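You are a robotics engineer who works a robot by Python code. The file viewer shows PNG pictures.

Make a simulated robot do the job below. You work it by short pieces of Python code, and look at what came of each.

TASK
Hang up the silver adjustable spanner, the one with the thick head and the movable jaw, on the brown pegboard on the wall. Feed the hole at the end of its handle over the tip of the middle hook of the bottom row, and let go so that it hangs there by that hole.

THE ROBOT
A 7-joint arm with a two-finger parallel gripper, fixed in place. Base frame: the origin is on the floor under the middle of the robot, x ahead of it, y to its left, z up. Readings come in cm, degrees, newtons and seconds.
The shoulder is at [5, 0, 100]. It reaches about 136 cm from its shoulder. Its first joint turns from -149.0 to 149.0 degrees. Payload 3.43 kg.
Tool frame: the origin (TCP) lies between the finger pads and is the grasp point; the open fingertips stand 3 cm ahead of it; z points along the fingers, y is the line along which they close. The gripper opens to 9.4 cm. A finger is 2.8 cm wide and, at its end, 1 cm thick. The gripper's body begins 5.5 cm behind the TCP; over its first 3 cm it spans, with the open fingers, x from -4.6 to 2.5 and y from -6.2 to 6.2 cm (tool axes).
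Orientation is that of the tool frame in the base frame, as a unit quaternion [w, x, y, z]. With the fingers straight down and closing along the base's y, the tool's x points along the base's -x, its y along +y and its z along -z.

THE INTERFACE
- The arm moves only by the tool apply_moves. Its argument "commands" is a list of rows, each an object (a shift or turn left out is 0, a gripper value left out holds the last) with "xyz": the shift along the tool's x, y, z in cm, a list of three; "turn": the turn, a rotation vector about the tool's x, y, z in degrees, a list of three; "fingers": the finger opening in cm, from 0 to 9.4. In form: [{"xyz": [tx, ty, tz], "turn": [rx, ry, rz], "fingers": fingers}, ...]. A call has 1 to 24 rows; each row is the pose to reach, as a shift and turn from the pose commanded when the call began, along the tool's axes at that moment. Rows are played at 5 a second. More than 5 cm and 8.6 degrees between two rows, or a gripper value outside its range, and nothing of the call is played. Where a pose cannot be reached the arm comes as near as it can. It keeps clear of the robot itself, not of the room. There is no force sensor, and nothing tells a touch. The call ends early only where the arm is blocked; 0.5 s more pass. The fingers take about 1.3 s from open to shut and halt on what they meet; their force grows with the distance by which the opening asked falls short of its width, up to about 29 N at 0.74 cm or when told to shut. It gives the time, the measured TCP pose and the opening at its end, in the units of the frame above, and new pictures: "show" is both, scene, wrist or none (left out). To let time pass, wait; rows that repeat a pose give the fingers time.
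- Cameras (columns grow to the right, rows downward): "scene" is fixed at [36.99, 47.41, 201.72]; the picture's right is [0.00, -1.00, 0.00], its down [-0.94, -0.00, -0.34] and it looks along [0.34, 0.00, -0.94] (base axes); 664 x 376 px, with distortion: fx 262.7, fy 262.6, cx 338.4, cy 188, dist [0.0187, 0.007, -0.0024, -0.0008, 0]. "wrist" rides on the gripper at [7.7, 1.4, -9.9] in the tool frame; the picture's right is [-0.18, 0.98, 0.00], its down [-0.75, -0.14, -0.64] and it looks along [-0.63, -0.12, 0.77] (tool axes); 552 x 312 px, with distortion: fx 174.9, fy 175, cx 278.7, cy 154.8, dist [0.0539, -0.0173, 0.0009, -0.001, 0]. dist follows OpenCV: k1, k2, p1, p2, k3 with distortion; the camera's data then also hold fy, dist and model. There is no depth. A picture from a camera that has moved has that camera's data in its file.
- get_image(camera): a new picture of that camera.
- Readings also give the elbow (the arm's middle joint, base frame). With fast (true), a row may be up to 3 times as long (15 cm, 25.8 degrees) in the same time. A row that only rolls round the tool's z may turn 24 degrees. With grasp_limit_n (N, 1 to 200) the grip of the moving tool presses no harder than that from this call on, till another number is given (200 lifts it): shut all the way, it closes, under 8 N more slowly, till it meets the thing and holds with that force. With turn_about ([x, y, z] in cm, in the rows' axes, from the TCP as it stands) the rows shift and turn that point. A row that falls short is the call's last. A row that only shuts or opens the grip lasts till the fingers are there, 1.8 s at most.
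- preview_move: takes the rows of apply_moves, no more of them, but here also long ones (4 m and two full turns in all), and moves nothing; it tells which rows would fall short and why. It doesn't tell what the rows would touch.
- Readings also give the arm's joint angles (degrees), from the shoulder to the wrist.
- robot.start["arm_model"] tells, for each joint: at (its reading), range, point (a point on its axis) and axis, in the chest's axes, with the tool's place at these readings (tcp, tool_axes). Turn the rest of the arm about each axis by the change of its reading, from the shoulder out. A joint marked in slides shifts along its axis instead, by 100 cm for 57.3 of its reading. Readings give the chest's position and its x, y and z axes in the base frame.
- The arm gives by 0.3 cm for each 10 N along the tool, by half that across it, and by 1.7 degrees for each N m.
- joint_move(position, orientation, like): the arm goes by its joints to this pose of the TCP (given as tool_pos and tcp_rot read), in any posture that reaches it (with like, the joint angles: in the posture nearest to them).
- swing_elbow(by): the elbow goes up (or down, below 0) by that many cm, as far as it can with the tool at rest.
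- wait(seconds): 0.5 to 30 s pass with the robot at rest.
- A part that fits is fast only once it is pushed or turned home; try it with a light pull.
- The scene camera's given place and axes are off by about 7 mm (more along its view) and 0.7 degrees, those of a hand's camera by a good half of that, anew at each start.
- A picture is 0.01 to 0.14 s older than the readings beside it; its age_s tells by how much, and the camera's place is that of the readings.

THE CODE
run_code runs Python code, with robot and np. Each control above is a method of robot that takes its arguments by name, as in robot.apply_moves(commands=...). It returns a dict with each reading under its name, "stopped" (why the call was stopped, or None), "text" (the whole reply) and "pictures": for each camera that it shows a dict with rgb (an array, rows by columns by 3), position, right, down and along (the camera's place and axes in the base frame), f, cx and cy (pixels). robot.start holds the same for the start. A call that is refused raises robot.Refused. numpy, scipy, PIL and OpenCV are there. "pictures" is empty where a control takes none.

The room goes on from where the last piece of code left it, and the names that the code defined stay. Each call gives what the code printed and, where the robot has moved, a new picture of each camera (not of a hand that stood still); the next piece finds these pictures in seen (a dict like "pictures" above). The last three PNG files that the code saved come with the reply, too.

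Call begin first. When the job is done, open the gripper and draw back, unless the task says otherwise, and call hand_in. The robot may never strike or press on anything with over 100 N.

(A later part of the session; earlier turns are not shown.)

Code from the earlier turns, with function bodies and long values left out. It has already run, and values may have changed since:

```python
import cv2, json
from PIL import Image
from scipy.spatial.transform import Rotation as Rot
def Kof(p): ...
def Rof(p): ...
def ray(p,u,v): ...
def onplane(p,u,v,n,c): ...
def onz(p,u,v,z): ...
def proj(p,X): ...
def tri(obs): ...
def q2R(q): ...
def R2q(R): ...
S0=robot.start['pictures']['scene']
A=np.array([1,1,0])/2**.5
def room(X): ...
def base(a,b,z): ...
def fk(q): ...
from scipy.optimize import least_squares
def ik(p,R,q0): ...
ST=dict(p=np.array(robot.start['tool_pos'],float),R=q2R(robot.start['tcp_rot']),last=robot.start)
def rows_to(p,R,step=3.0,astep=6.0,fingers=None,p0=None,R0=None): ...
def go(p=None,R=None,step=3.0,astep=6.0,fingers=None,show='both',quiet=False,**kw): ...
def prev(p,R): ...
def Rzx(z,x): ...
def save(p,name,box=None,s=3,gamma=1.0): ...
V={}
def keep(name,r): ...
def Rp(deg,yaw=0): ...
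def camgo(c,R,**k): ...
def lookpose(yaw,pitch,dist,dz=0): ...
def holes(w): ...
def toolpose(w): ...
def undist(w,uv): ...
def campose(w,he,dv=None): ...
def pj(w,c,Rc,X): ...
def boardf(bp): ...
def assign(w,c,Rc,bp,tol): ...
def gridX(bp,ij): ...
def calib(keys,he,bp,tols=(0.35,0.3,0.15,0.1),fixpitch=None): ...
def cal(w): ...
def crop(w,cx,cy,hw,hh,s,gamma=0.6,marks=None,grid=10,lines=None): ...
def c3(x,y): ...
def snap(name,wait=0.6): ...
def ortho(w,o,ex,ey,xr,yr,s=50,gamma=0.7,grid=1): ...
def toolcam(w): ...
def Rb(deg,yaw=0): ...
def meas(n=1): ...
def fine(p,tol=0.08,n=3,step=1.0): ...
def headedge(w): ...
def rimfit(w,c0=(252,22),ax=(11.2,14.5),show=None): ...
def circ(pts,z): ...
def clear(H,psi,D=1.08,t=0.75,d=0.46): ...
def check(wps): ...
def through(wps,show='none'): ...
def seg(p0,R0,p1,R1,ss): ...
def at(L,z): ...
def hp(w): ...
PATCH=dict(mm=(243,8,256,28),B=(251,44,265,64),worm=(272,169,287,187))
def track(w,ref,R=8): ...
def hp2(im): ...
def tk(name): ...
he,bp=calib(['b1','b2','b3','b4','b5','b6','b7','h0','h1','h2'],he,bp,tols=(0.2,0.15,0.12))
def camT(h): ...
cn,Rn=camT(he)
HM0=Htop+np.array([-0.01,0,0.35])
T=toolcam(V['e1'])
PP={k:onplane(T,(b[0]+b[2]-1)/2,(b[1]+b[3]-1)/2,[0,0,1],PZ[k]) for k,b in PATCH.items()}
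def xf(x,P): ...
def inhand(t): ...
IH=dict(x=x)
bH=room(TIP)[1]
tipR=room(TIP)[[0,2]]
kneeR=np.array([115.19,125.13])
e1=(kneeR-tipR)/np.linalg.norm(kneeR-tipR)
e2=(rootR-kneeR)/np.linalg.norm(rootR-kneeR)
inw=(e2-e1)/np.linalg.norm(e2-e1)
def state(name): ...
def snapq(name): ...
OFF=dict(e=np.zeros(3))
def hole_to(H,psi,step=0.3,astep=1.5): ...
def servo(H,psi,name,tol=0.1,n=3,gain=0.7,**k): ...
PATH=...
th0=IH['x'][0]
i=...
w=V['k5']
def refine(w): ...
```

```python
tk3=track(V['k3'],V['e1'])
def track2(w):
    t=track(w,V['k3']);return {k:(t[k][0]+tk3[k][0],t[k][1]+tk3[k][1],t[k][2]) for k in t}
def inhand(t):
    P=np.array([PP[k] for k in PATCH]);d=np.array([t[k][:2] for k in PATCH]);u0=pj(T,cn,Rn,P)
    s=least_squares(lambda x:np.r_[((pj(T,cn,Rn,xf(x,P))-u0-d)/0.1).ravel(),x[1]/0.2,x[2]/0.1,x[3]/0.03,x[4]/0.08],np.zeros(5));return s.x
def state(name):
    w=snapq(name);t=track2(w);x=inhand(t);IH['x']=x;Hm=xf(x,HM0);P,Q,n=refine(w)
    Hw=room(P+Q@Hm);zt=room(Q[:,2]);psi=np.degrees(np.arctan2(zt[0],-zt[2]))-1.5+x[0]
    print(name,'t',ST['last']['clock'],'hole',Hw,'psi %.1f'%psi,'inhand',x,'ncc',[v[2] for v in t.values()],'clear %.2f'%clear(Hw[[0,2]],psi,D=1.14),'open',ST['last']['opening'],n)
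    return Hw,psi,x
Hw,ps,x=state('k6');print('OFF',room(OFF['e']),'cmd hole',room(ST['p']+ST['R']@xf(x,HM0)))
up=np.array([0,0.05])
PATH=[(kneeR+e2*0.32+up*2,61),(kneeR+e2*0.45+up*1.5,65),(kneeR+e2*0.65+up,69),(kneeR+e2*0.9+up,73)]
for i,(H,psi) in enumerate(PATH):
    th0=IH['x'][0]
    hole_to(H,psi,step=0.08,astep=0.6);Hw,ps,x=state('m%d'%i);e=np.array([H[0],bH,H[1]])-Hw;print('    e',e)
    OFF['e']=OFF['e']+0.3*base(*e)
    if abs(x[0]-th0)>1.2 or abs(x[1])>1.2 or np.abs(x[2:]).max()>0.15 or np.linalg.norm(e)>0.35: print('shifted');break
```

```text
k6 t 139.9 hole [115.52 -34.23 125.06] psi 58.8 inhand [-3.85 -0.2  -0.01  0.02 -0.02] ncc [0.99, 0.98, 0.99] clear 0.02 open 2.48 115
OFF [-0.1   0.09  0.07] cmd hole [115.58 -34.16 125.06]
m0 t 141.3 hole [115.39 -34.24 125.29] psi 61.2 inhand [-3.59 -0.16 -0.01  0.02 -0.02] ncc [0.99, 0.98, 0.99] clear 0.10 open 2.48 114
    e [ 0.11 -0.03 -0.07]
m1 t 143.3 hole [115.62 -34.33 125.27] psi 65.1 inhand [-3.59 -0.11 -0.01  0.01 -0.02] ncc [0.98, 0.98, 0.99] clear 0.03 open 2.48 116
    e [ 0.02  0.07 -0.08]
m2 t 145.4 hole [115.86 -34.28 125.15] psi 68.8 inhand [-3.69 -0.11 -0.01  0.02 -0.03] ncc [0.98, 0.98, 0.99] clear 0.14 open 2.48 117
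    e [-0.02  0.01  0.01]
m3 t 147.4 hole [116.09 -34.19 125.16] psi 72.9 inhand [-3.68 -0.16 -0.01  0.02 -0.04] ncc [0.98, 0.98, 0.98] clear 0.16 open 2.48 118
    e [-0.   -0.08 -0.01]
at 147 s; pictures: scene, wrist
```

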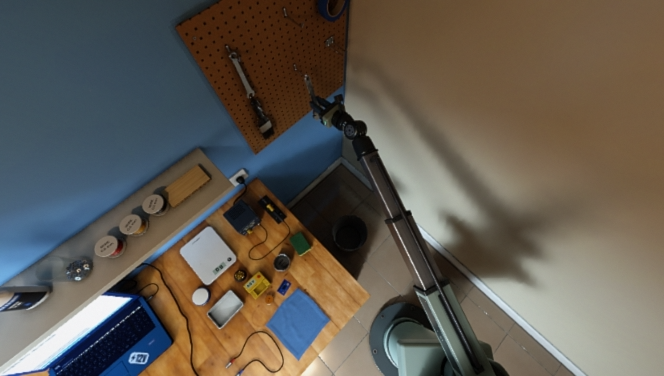

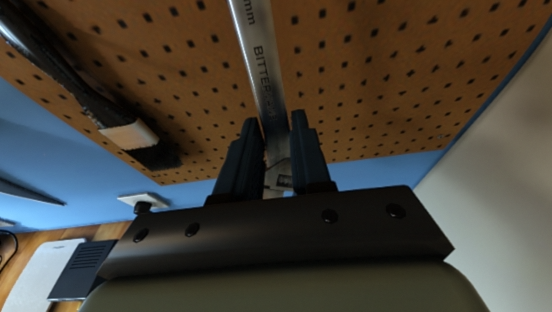

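```python
PATH=[(kneeR+e2*1.3+up,77),(kneeR+e2*1.8+up,81),(kneeR+e2*2.4+up*.5,84),(kneeR+e2*3.1+up*.5,87),(kneeR+e2*3.9,89.5)]
for i,(H,psi) in enumerate(PATH):
    th0=IH['x'][0]
    hole_to(H,psi,step=0.12,astep=0.6);Hw,ps,x=state('n%d'%i);e=np.array([H[0],bH,H[1]])-Hw;print('    e',e)
    OFF['e']=OFF['e']+0.3*base(*e)
    if abs(x[0]-th0)>1.2 or abs(x[1])>1.2 or np.abs(x[2:]).max()>0.15 or np.linalg.norm(e)>0.35: print('shifted');break
print(ST['last']['joint angles'])
Image.fromarray(np.hstack([crop(s,305,80,25,28,14,0.6) for s in (S0,V['n%d'%i]['scene'])])).save('c.png')
save(V['n%d'%i],'w.png',gamma=0.7)
```

```text
n0 t 149.5 hole [116.44 -34.3  125.21] psi 76.9 inhand [-3.68 -0.16 -0.01  0.02 -0.04] ncc [0.98, 0.98, 0.98] clear 0.14 open 2.48 123
    e [ 0.05  0.03 -0.06]
n1 t 151.5 hole [116.98 -34.27 125.12] psi 81.0 inhand [-3.95 -0.2  -0.01  0.02 -0.03] ncc [0.98, 0.98, 0.98] clear 0.24 open 2.48 121
    e [0.   0.   0.01]
n2 t 153.3 hole [117.6  -34.31 125.08] psi 84.0 inhand [-3.87 -0.19 -0.01  0.02 -0.03] ncc [0.98, 0.98, 0.98] clear 0.29 open 2.48 117
    e [-0.01  0.04  0.01]
n3 t 155.1 hole [118.29 -34.22 125.12] psi 86.9 inhand [-3.92 -0.21 -0.01  0.02 -0.02] ncc [0.98, 0.97, 0.98] clear 0.25 open 2.48 108
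    e [-0.   -0.05 -0.05]
n4 t 157.1 hole [119.   -34.32 125.07] psi 89.3 inhand [-3.92 -0.21 -0.01  0.02 -0.02] ncc [0.98, 0.97, 0.98] clear 0.29 open 2.48 98
    e [ 0.09  0.05 -0.05]
[-26.7, 97.3, 14.3, 13.6, 82.8, -18.3, 99.3]
at 157 s; pictures: scene, wrist, c.png, w.png
```

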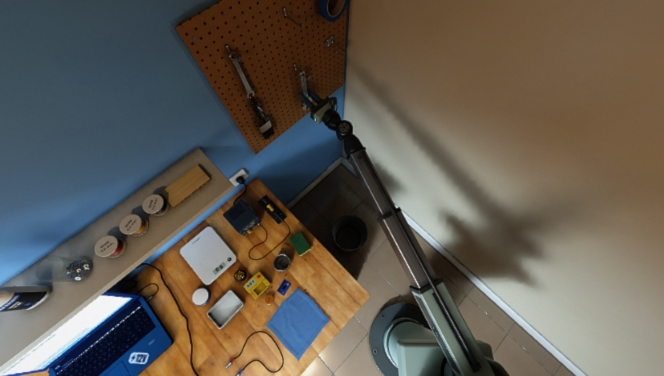

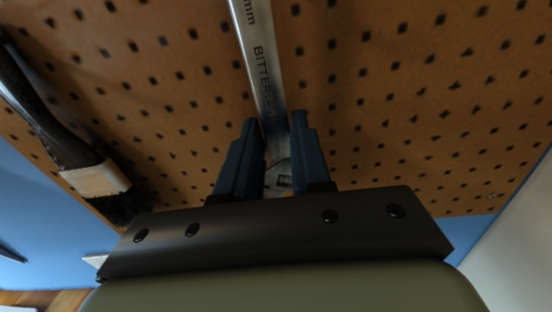

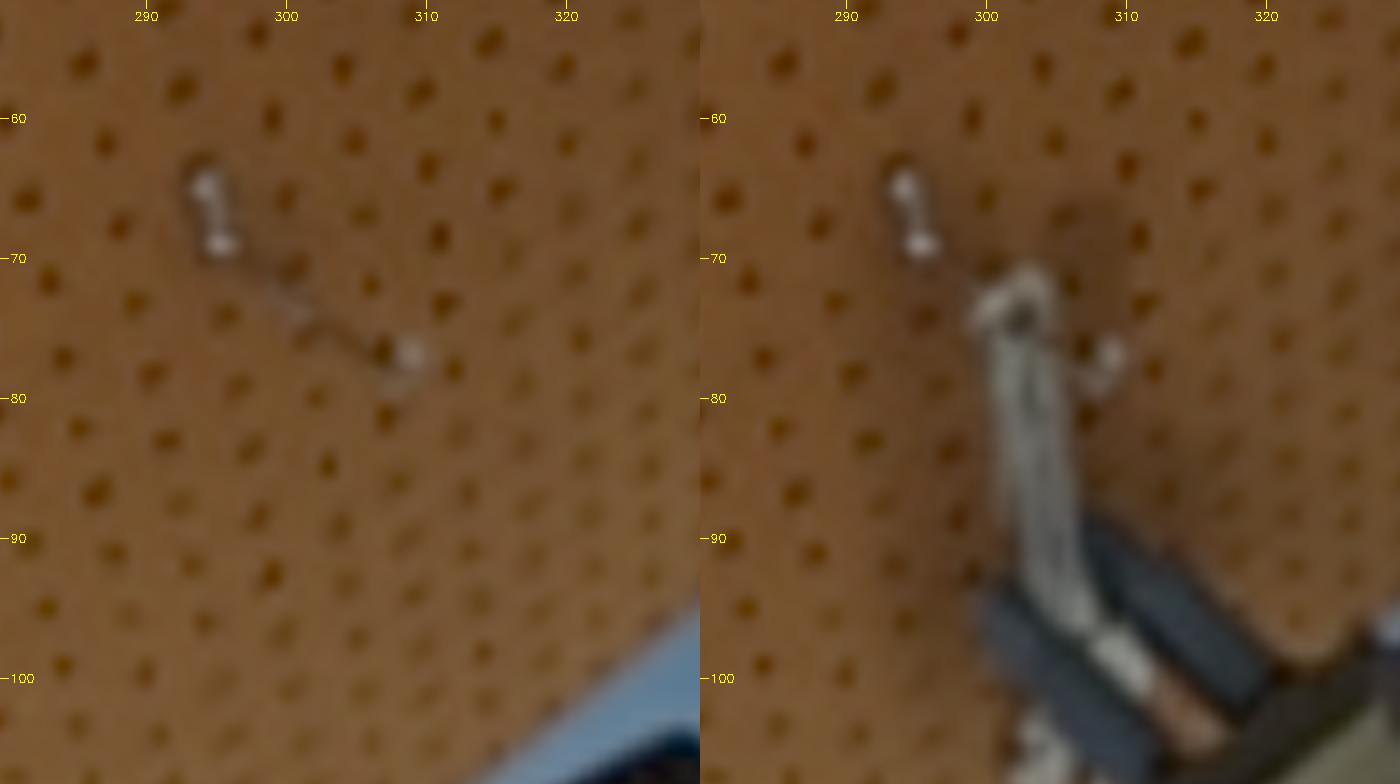

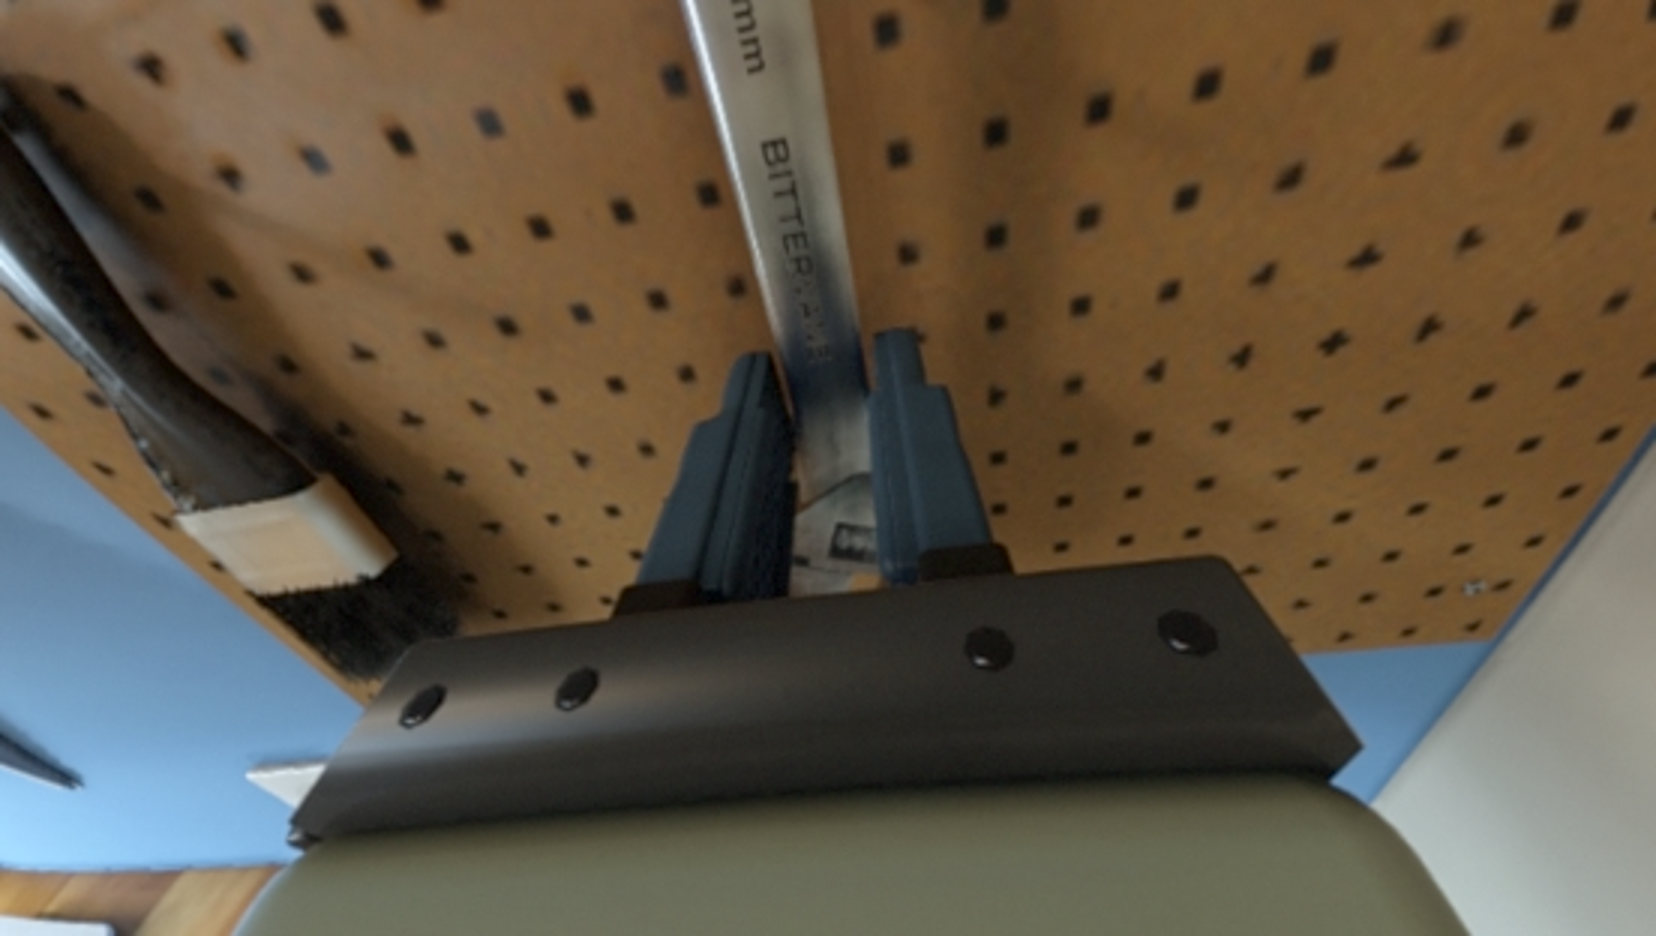

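```python
H=kneeR+e2*3.9-np.array([0,0.3])
hole_to(H,89.5,step=0.08);state('r0')
r=robot.apply_moves(commands=[dict(fingers=f) for f in (2.0,2.3,2.8,3.2,3.8,4.5,5.5)],show='none');print(r['opening'])
robot.wait(seconds=1.5)
w=snap('r1');save(w,'w.png',gamma=0.7)
```

```text
r0 t 158.3 hole [119.15 -34.31 124.78] psi 89.4 inhand [-3.92 -0.21 -0.01  0.02 -0.02] ncc [0.98, 0.97, 0.98] clear 0.10 open 2.48 101
5.5
r1 room [116.51 -34.28 113.94] err [ 0.12 -0.09  0.09] [0.02 0.09 0.03] open 5.5
at 163 s; pictures: scene, wrist, w.png
```

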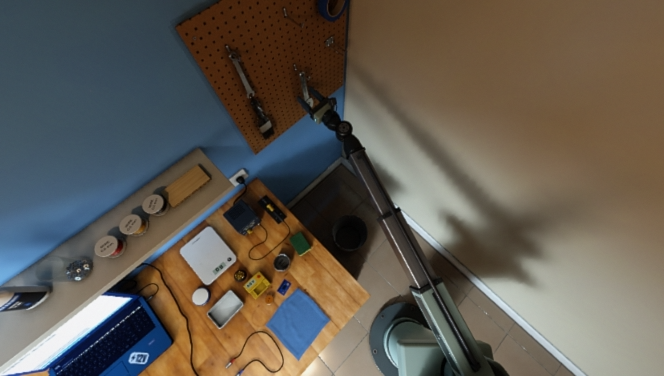

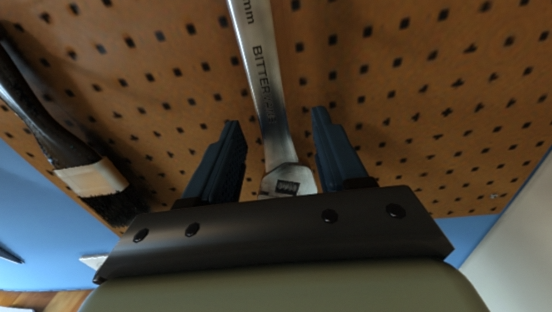

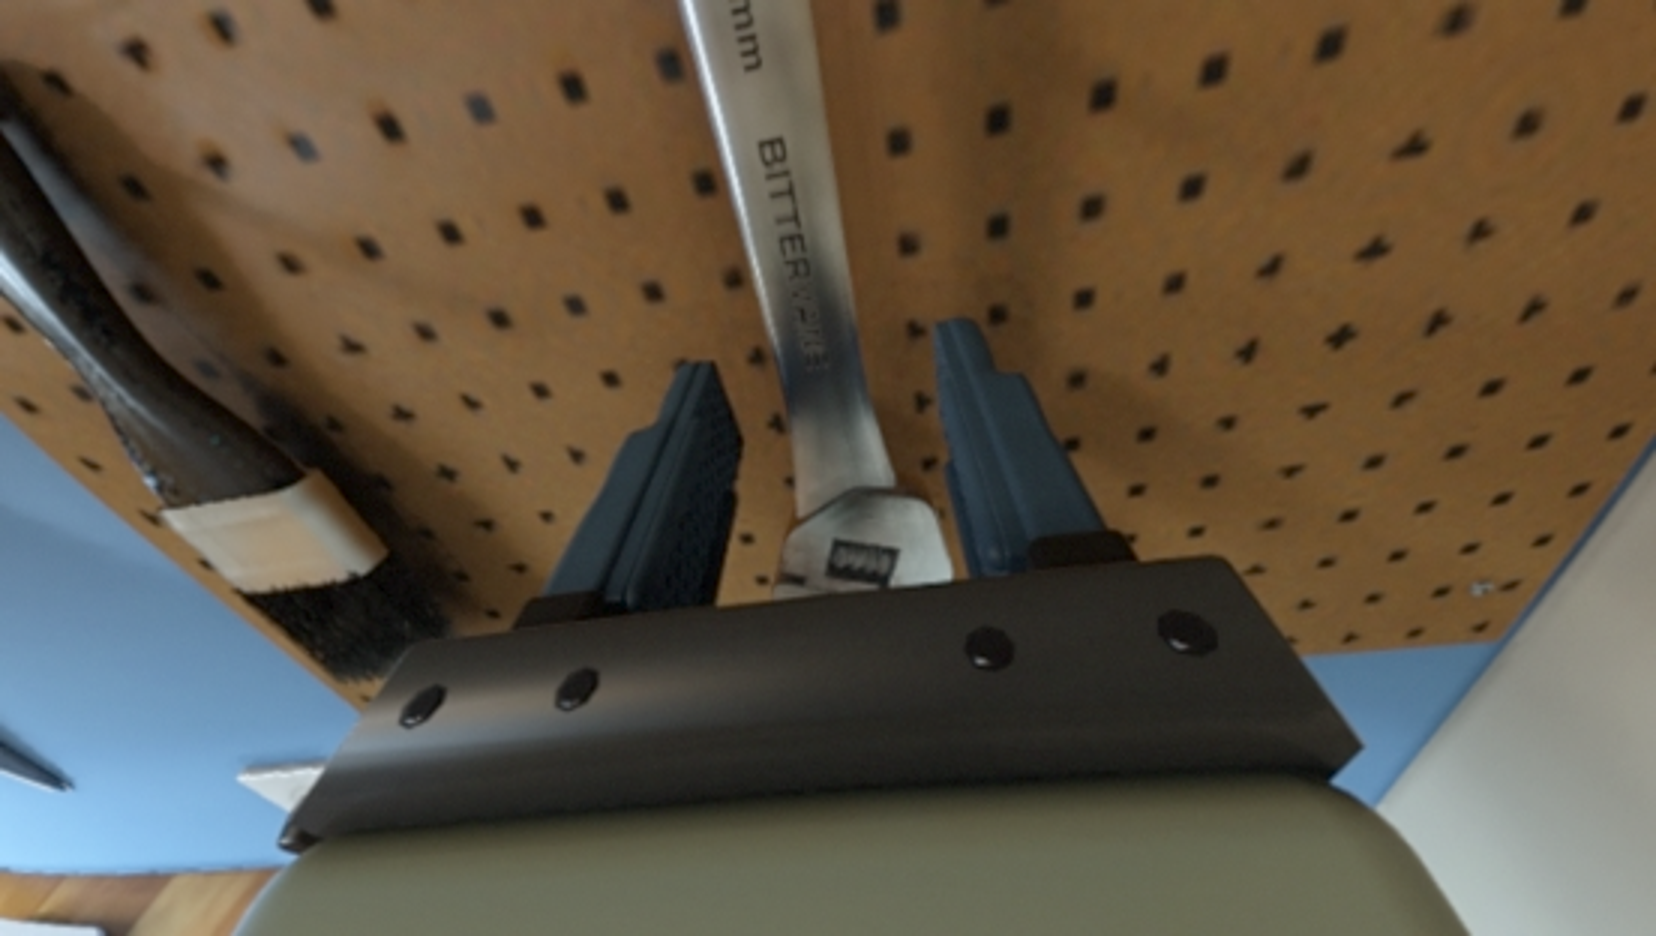

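```python
go(ST['p']-A*7,step=0.7,show='none')
go(base(100,-29,118),Rb(100,-5),step=1.5,astep=2,fingers=9.4,show='none')
robot.wait(seconds=5)
w=snap('z1');save(w,'w.png',gamma=0.7)
robot.wait(seconds=8)
w=snap('z2')
c=proj(cal(w),base(118,bH,125))[0];print(c)
Image.fromarray(np.hstack([crop(V[k],c[0],c[1]+20,30,50,9,0.65) for k in ('z1','z2')])).save('c.png')
d=np.abs(cv2.GaussianBlur(w['scene']['rgb'],(0,0),0.8).astype(float)/w['scene']['rgb'][200:,:330].mean()-cv2.GaussianBlur(S0['rgb'],(0,0),0.8).astype(float)/S0['rgb'][200:,:330].mean()).mean(2)
Image.fromarray(np.vstack([cv2.resize(w['scene']['rgb'],None,fx=2,fy=2,interpolation=cv2.INTER_CUBIC),cv2.resize(np.dstack([np.clip(d*400,0,255).astype(np.uint8)]*3),None,fx=2,fy=2)])).save('d.png')
```

```text
t 165.3 pos [101.79, 53.32, 114.0] room [109.68 -34.27 114.  ] err [0.23 0.03 0.15] [0.11 0.09 0.03] open 5.5 q [-25.4, 97.6, 12.4, 11.8, 83.4, -19.5, 98.8]
t 167.5 pos [91.35, 50.32, 117.88] room [100.18 -29.01 117.88] err [ 0.13  0.12 -0.12] [ 0.35 -0.28 -0.06] open 9.39 q [-27.8, 100.3, 9.5, 8.8, 88.6, -12.3, 93.5]
z1 room [100.24 -29.1  117.97] err [ 0.24  0.1  -0.03] [ 0.36 -0.28  0.  ] open 9.39
z2 room [100.24 -29.1  117.97] err [ 0.24  0.1  -0.03] [ 0.36 -0.28  0.  ] open 9.39
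[299.97  35.38]
at 182 s; pictures: scene, wrist, w.png, c.png, d.png
```

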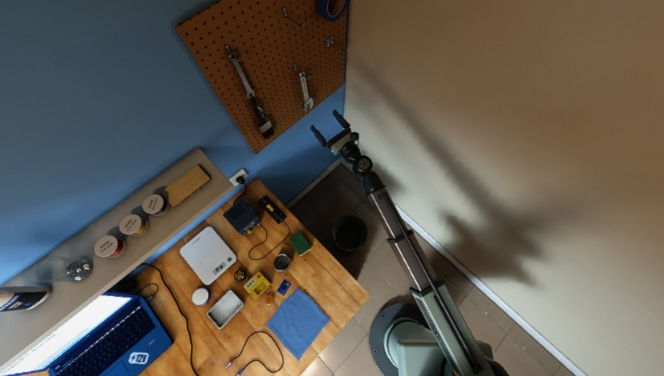

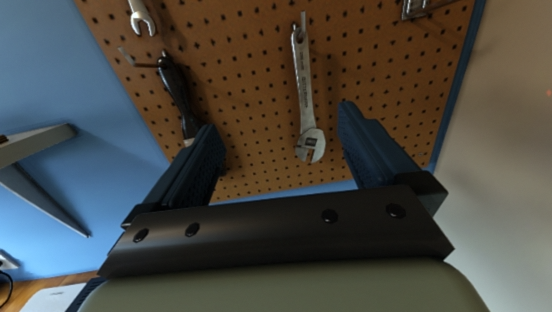

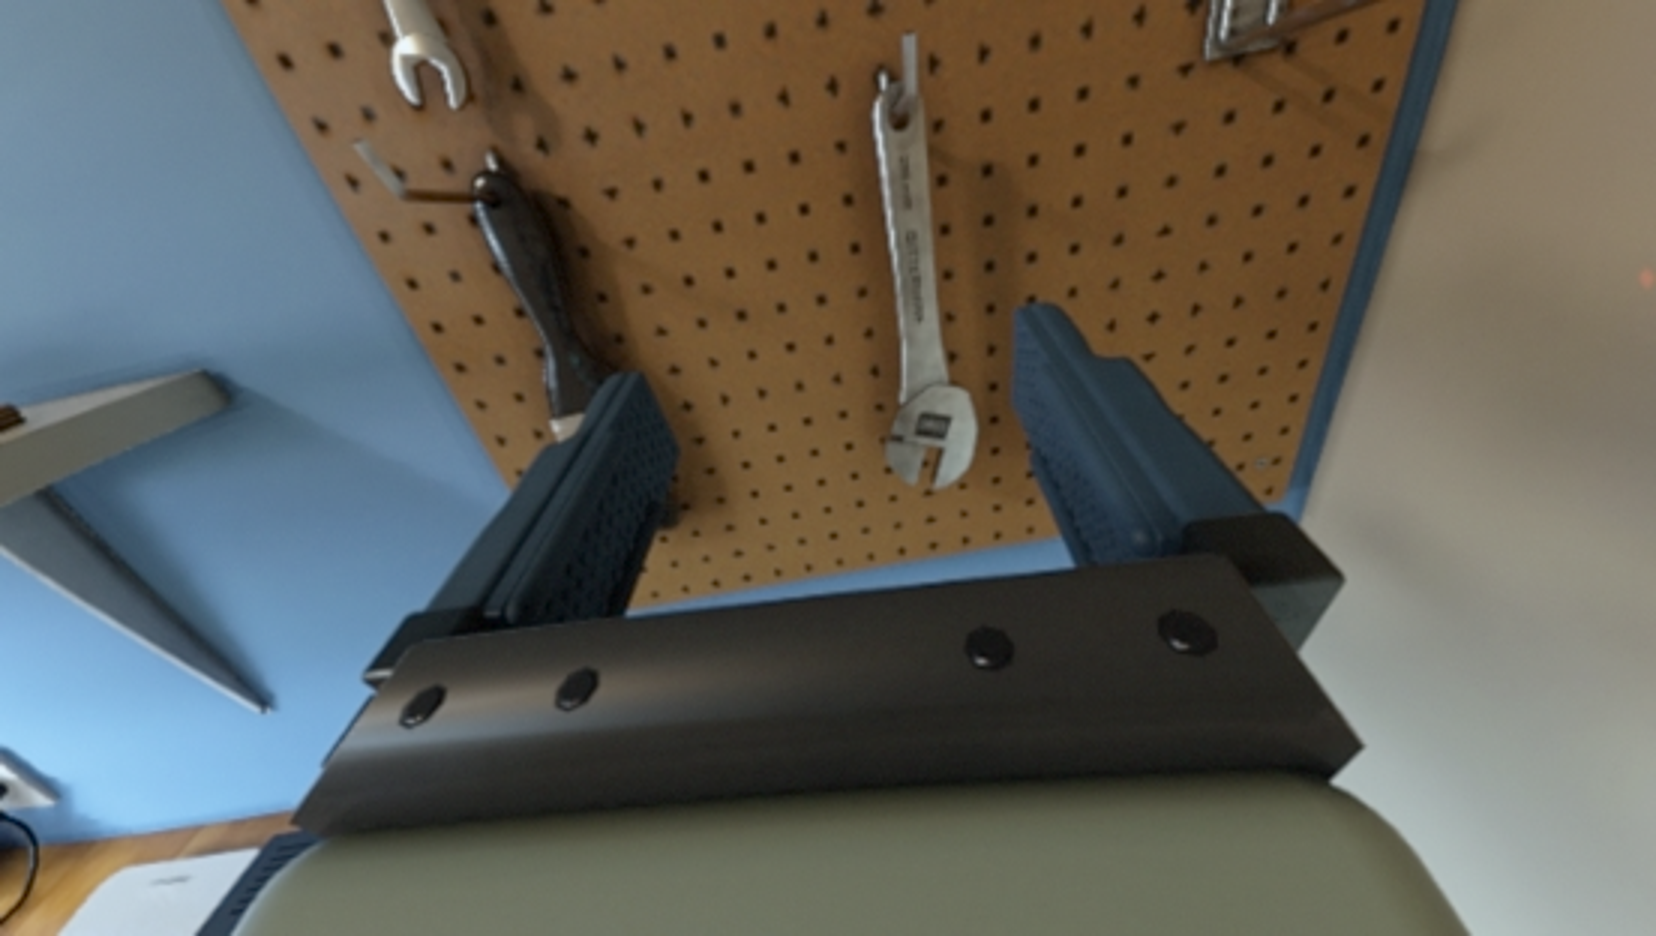

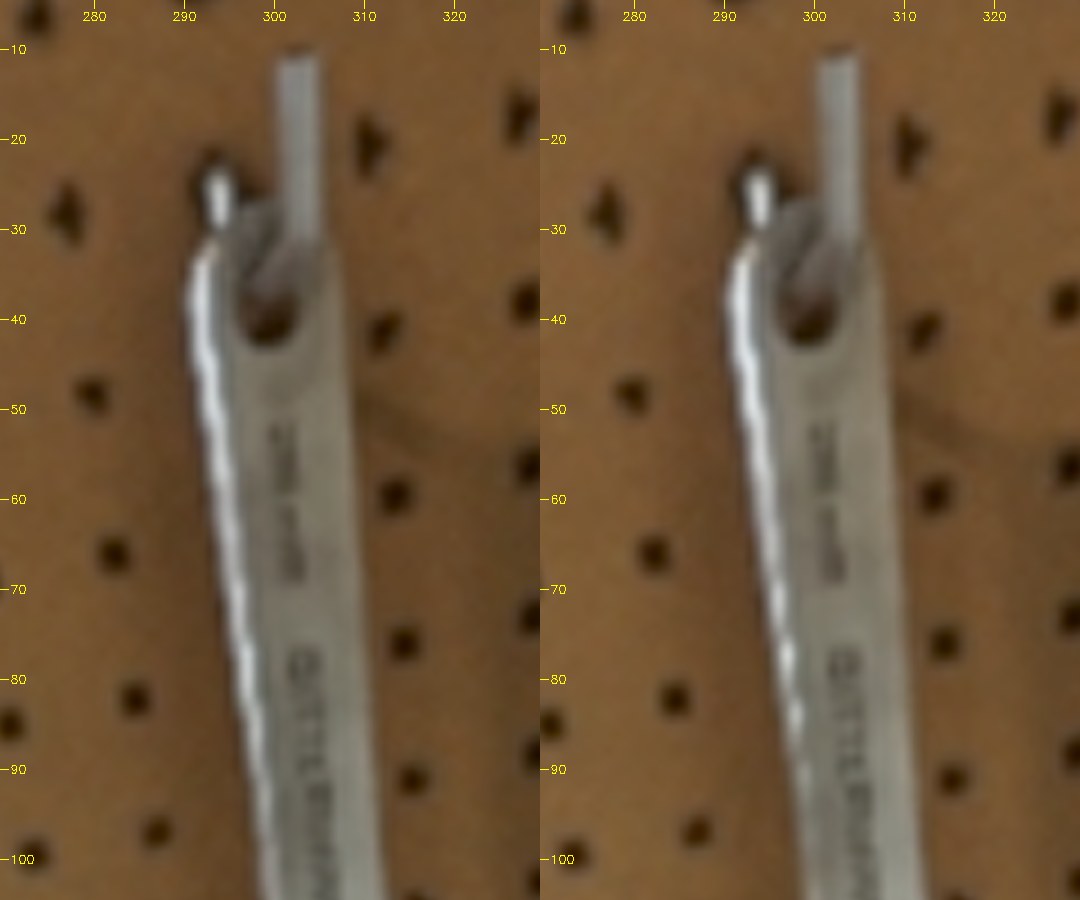

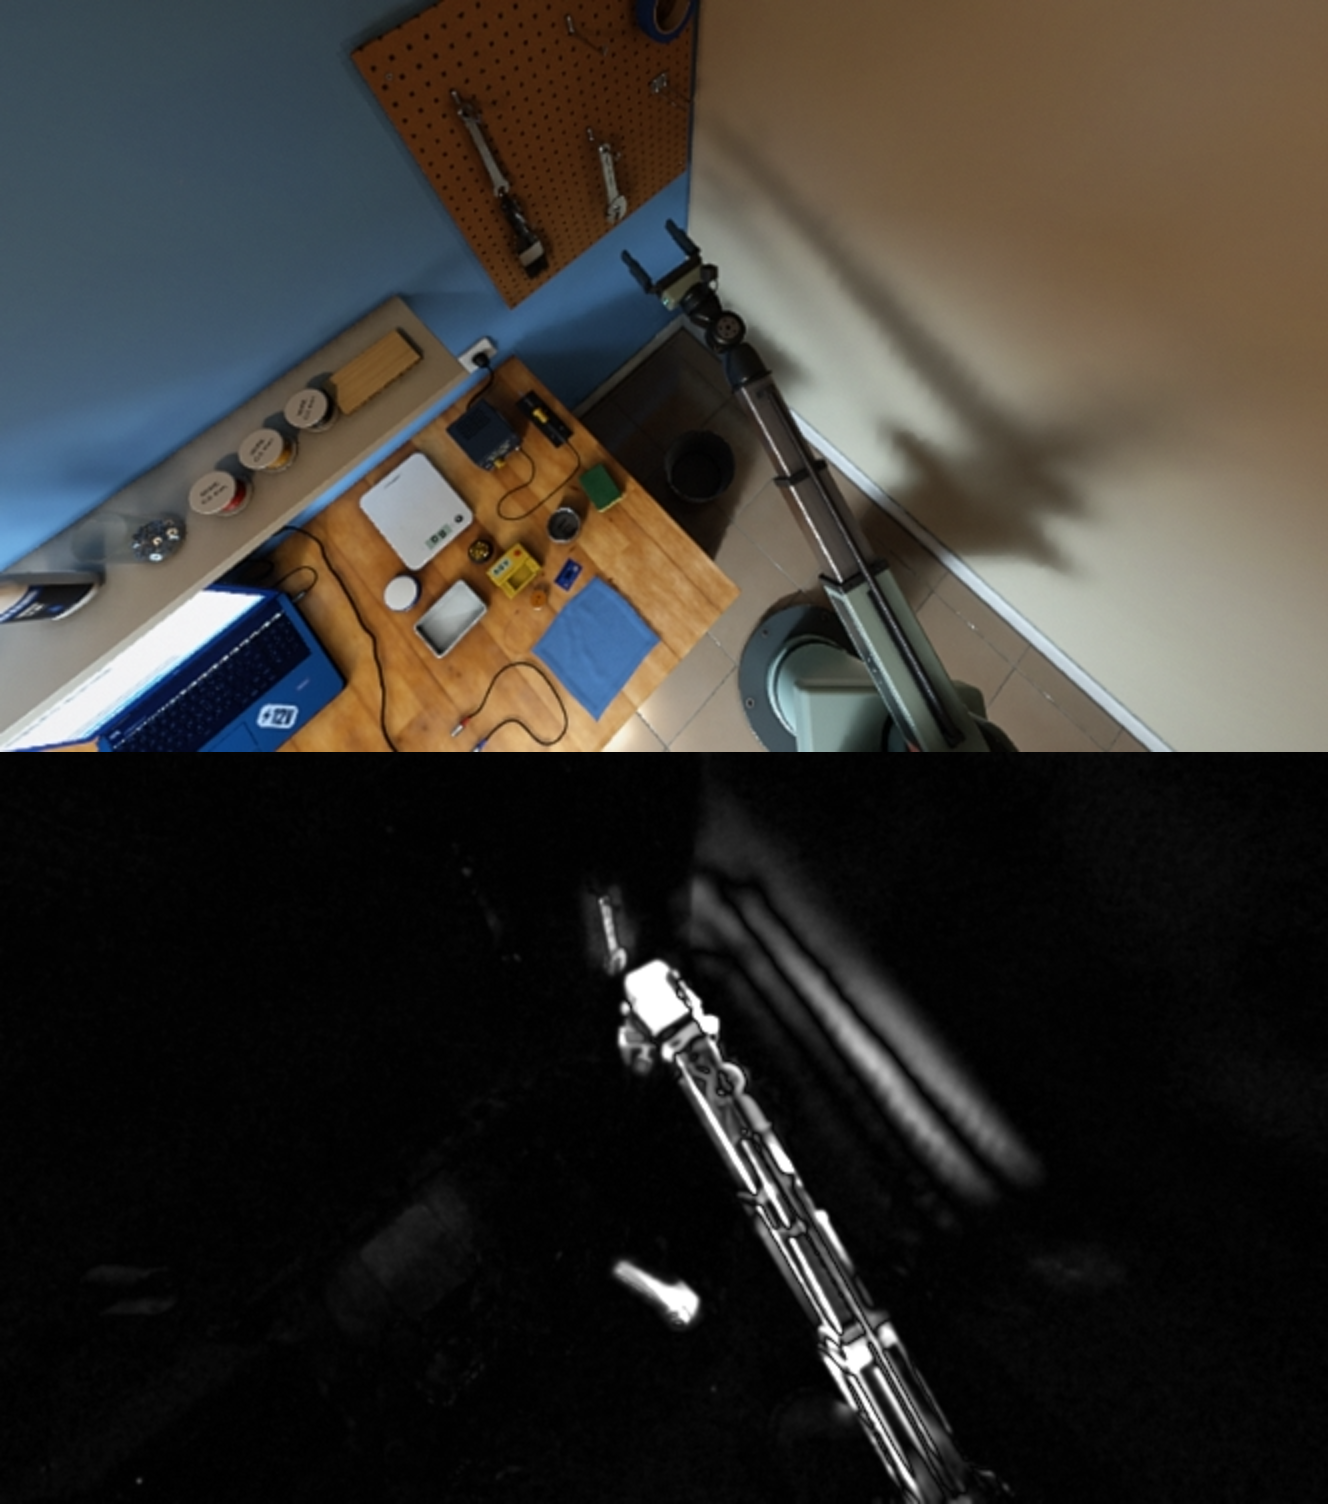

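Request:
hand_in()

```text
Handed in.
```

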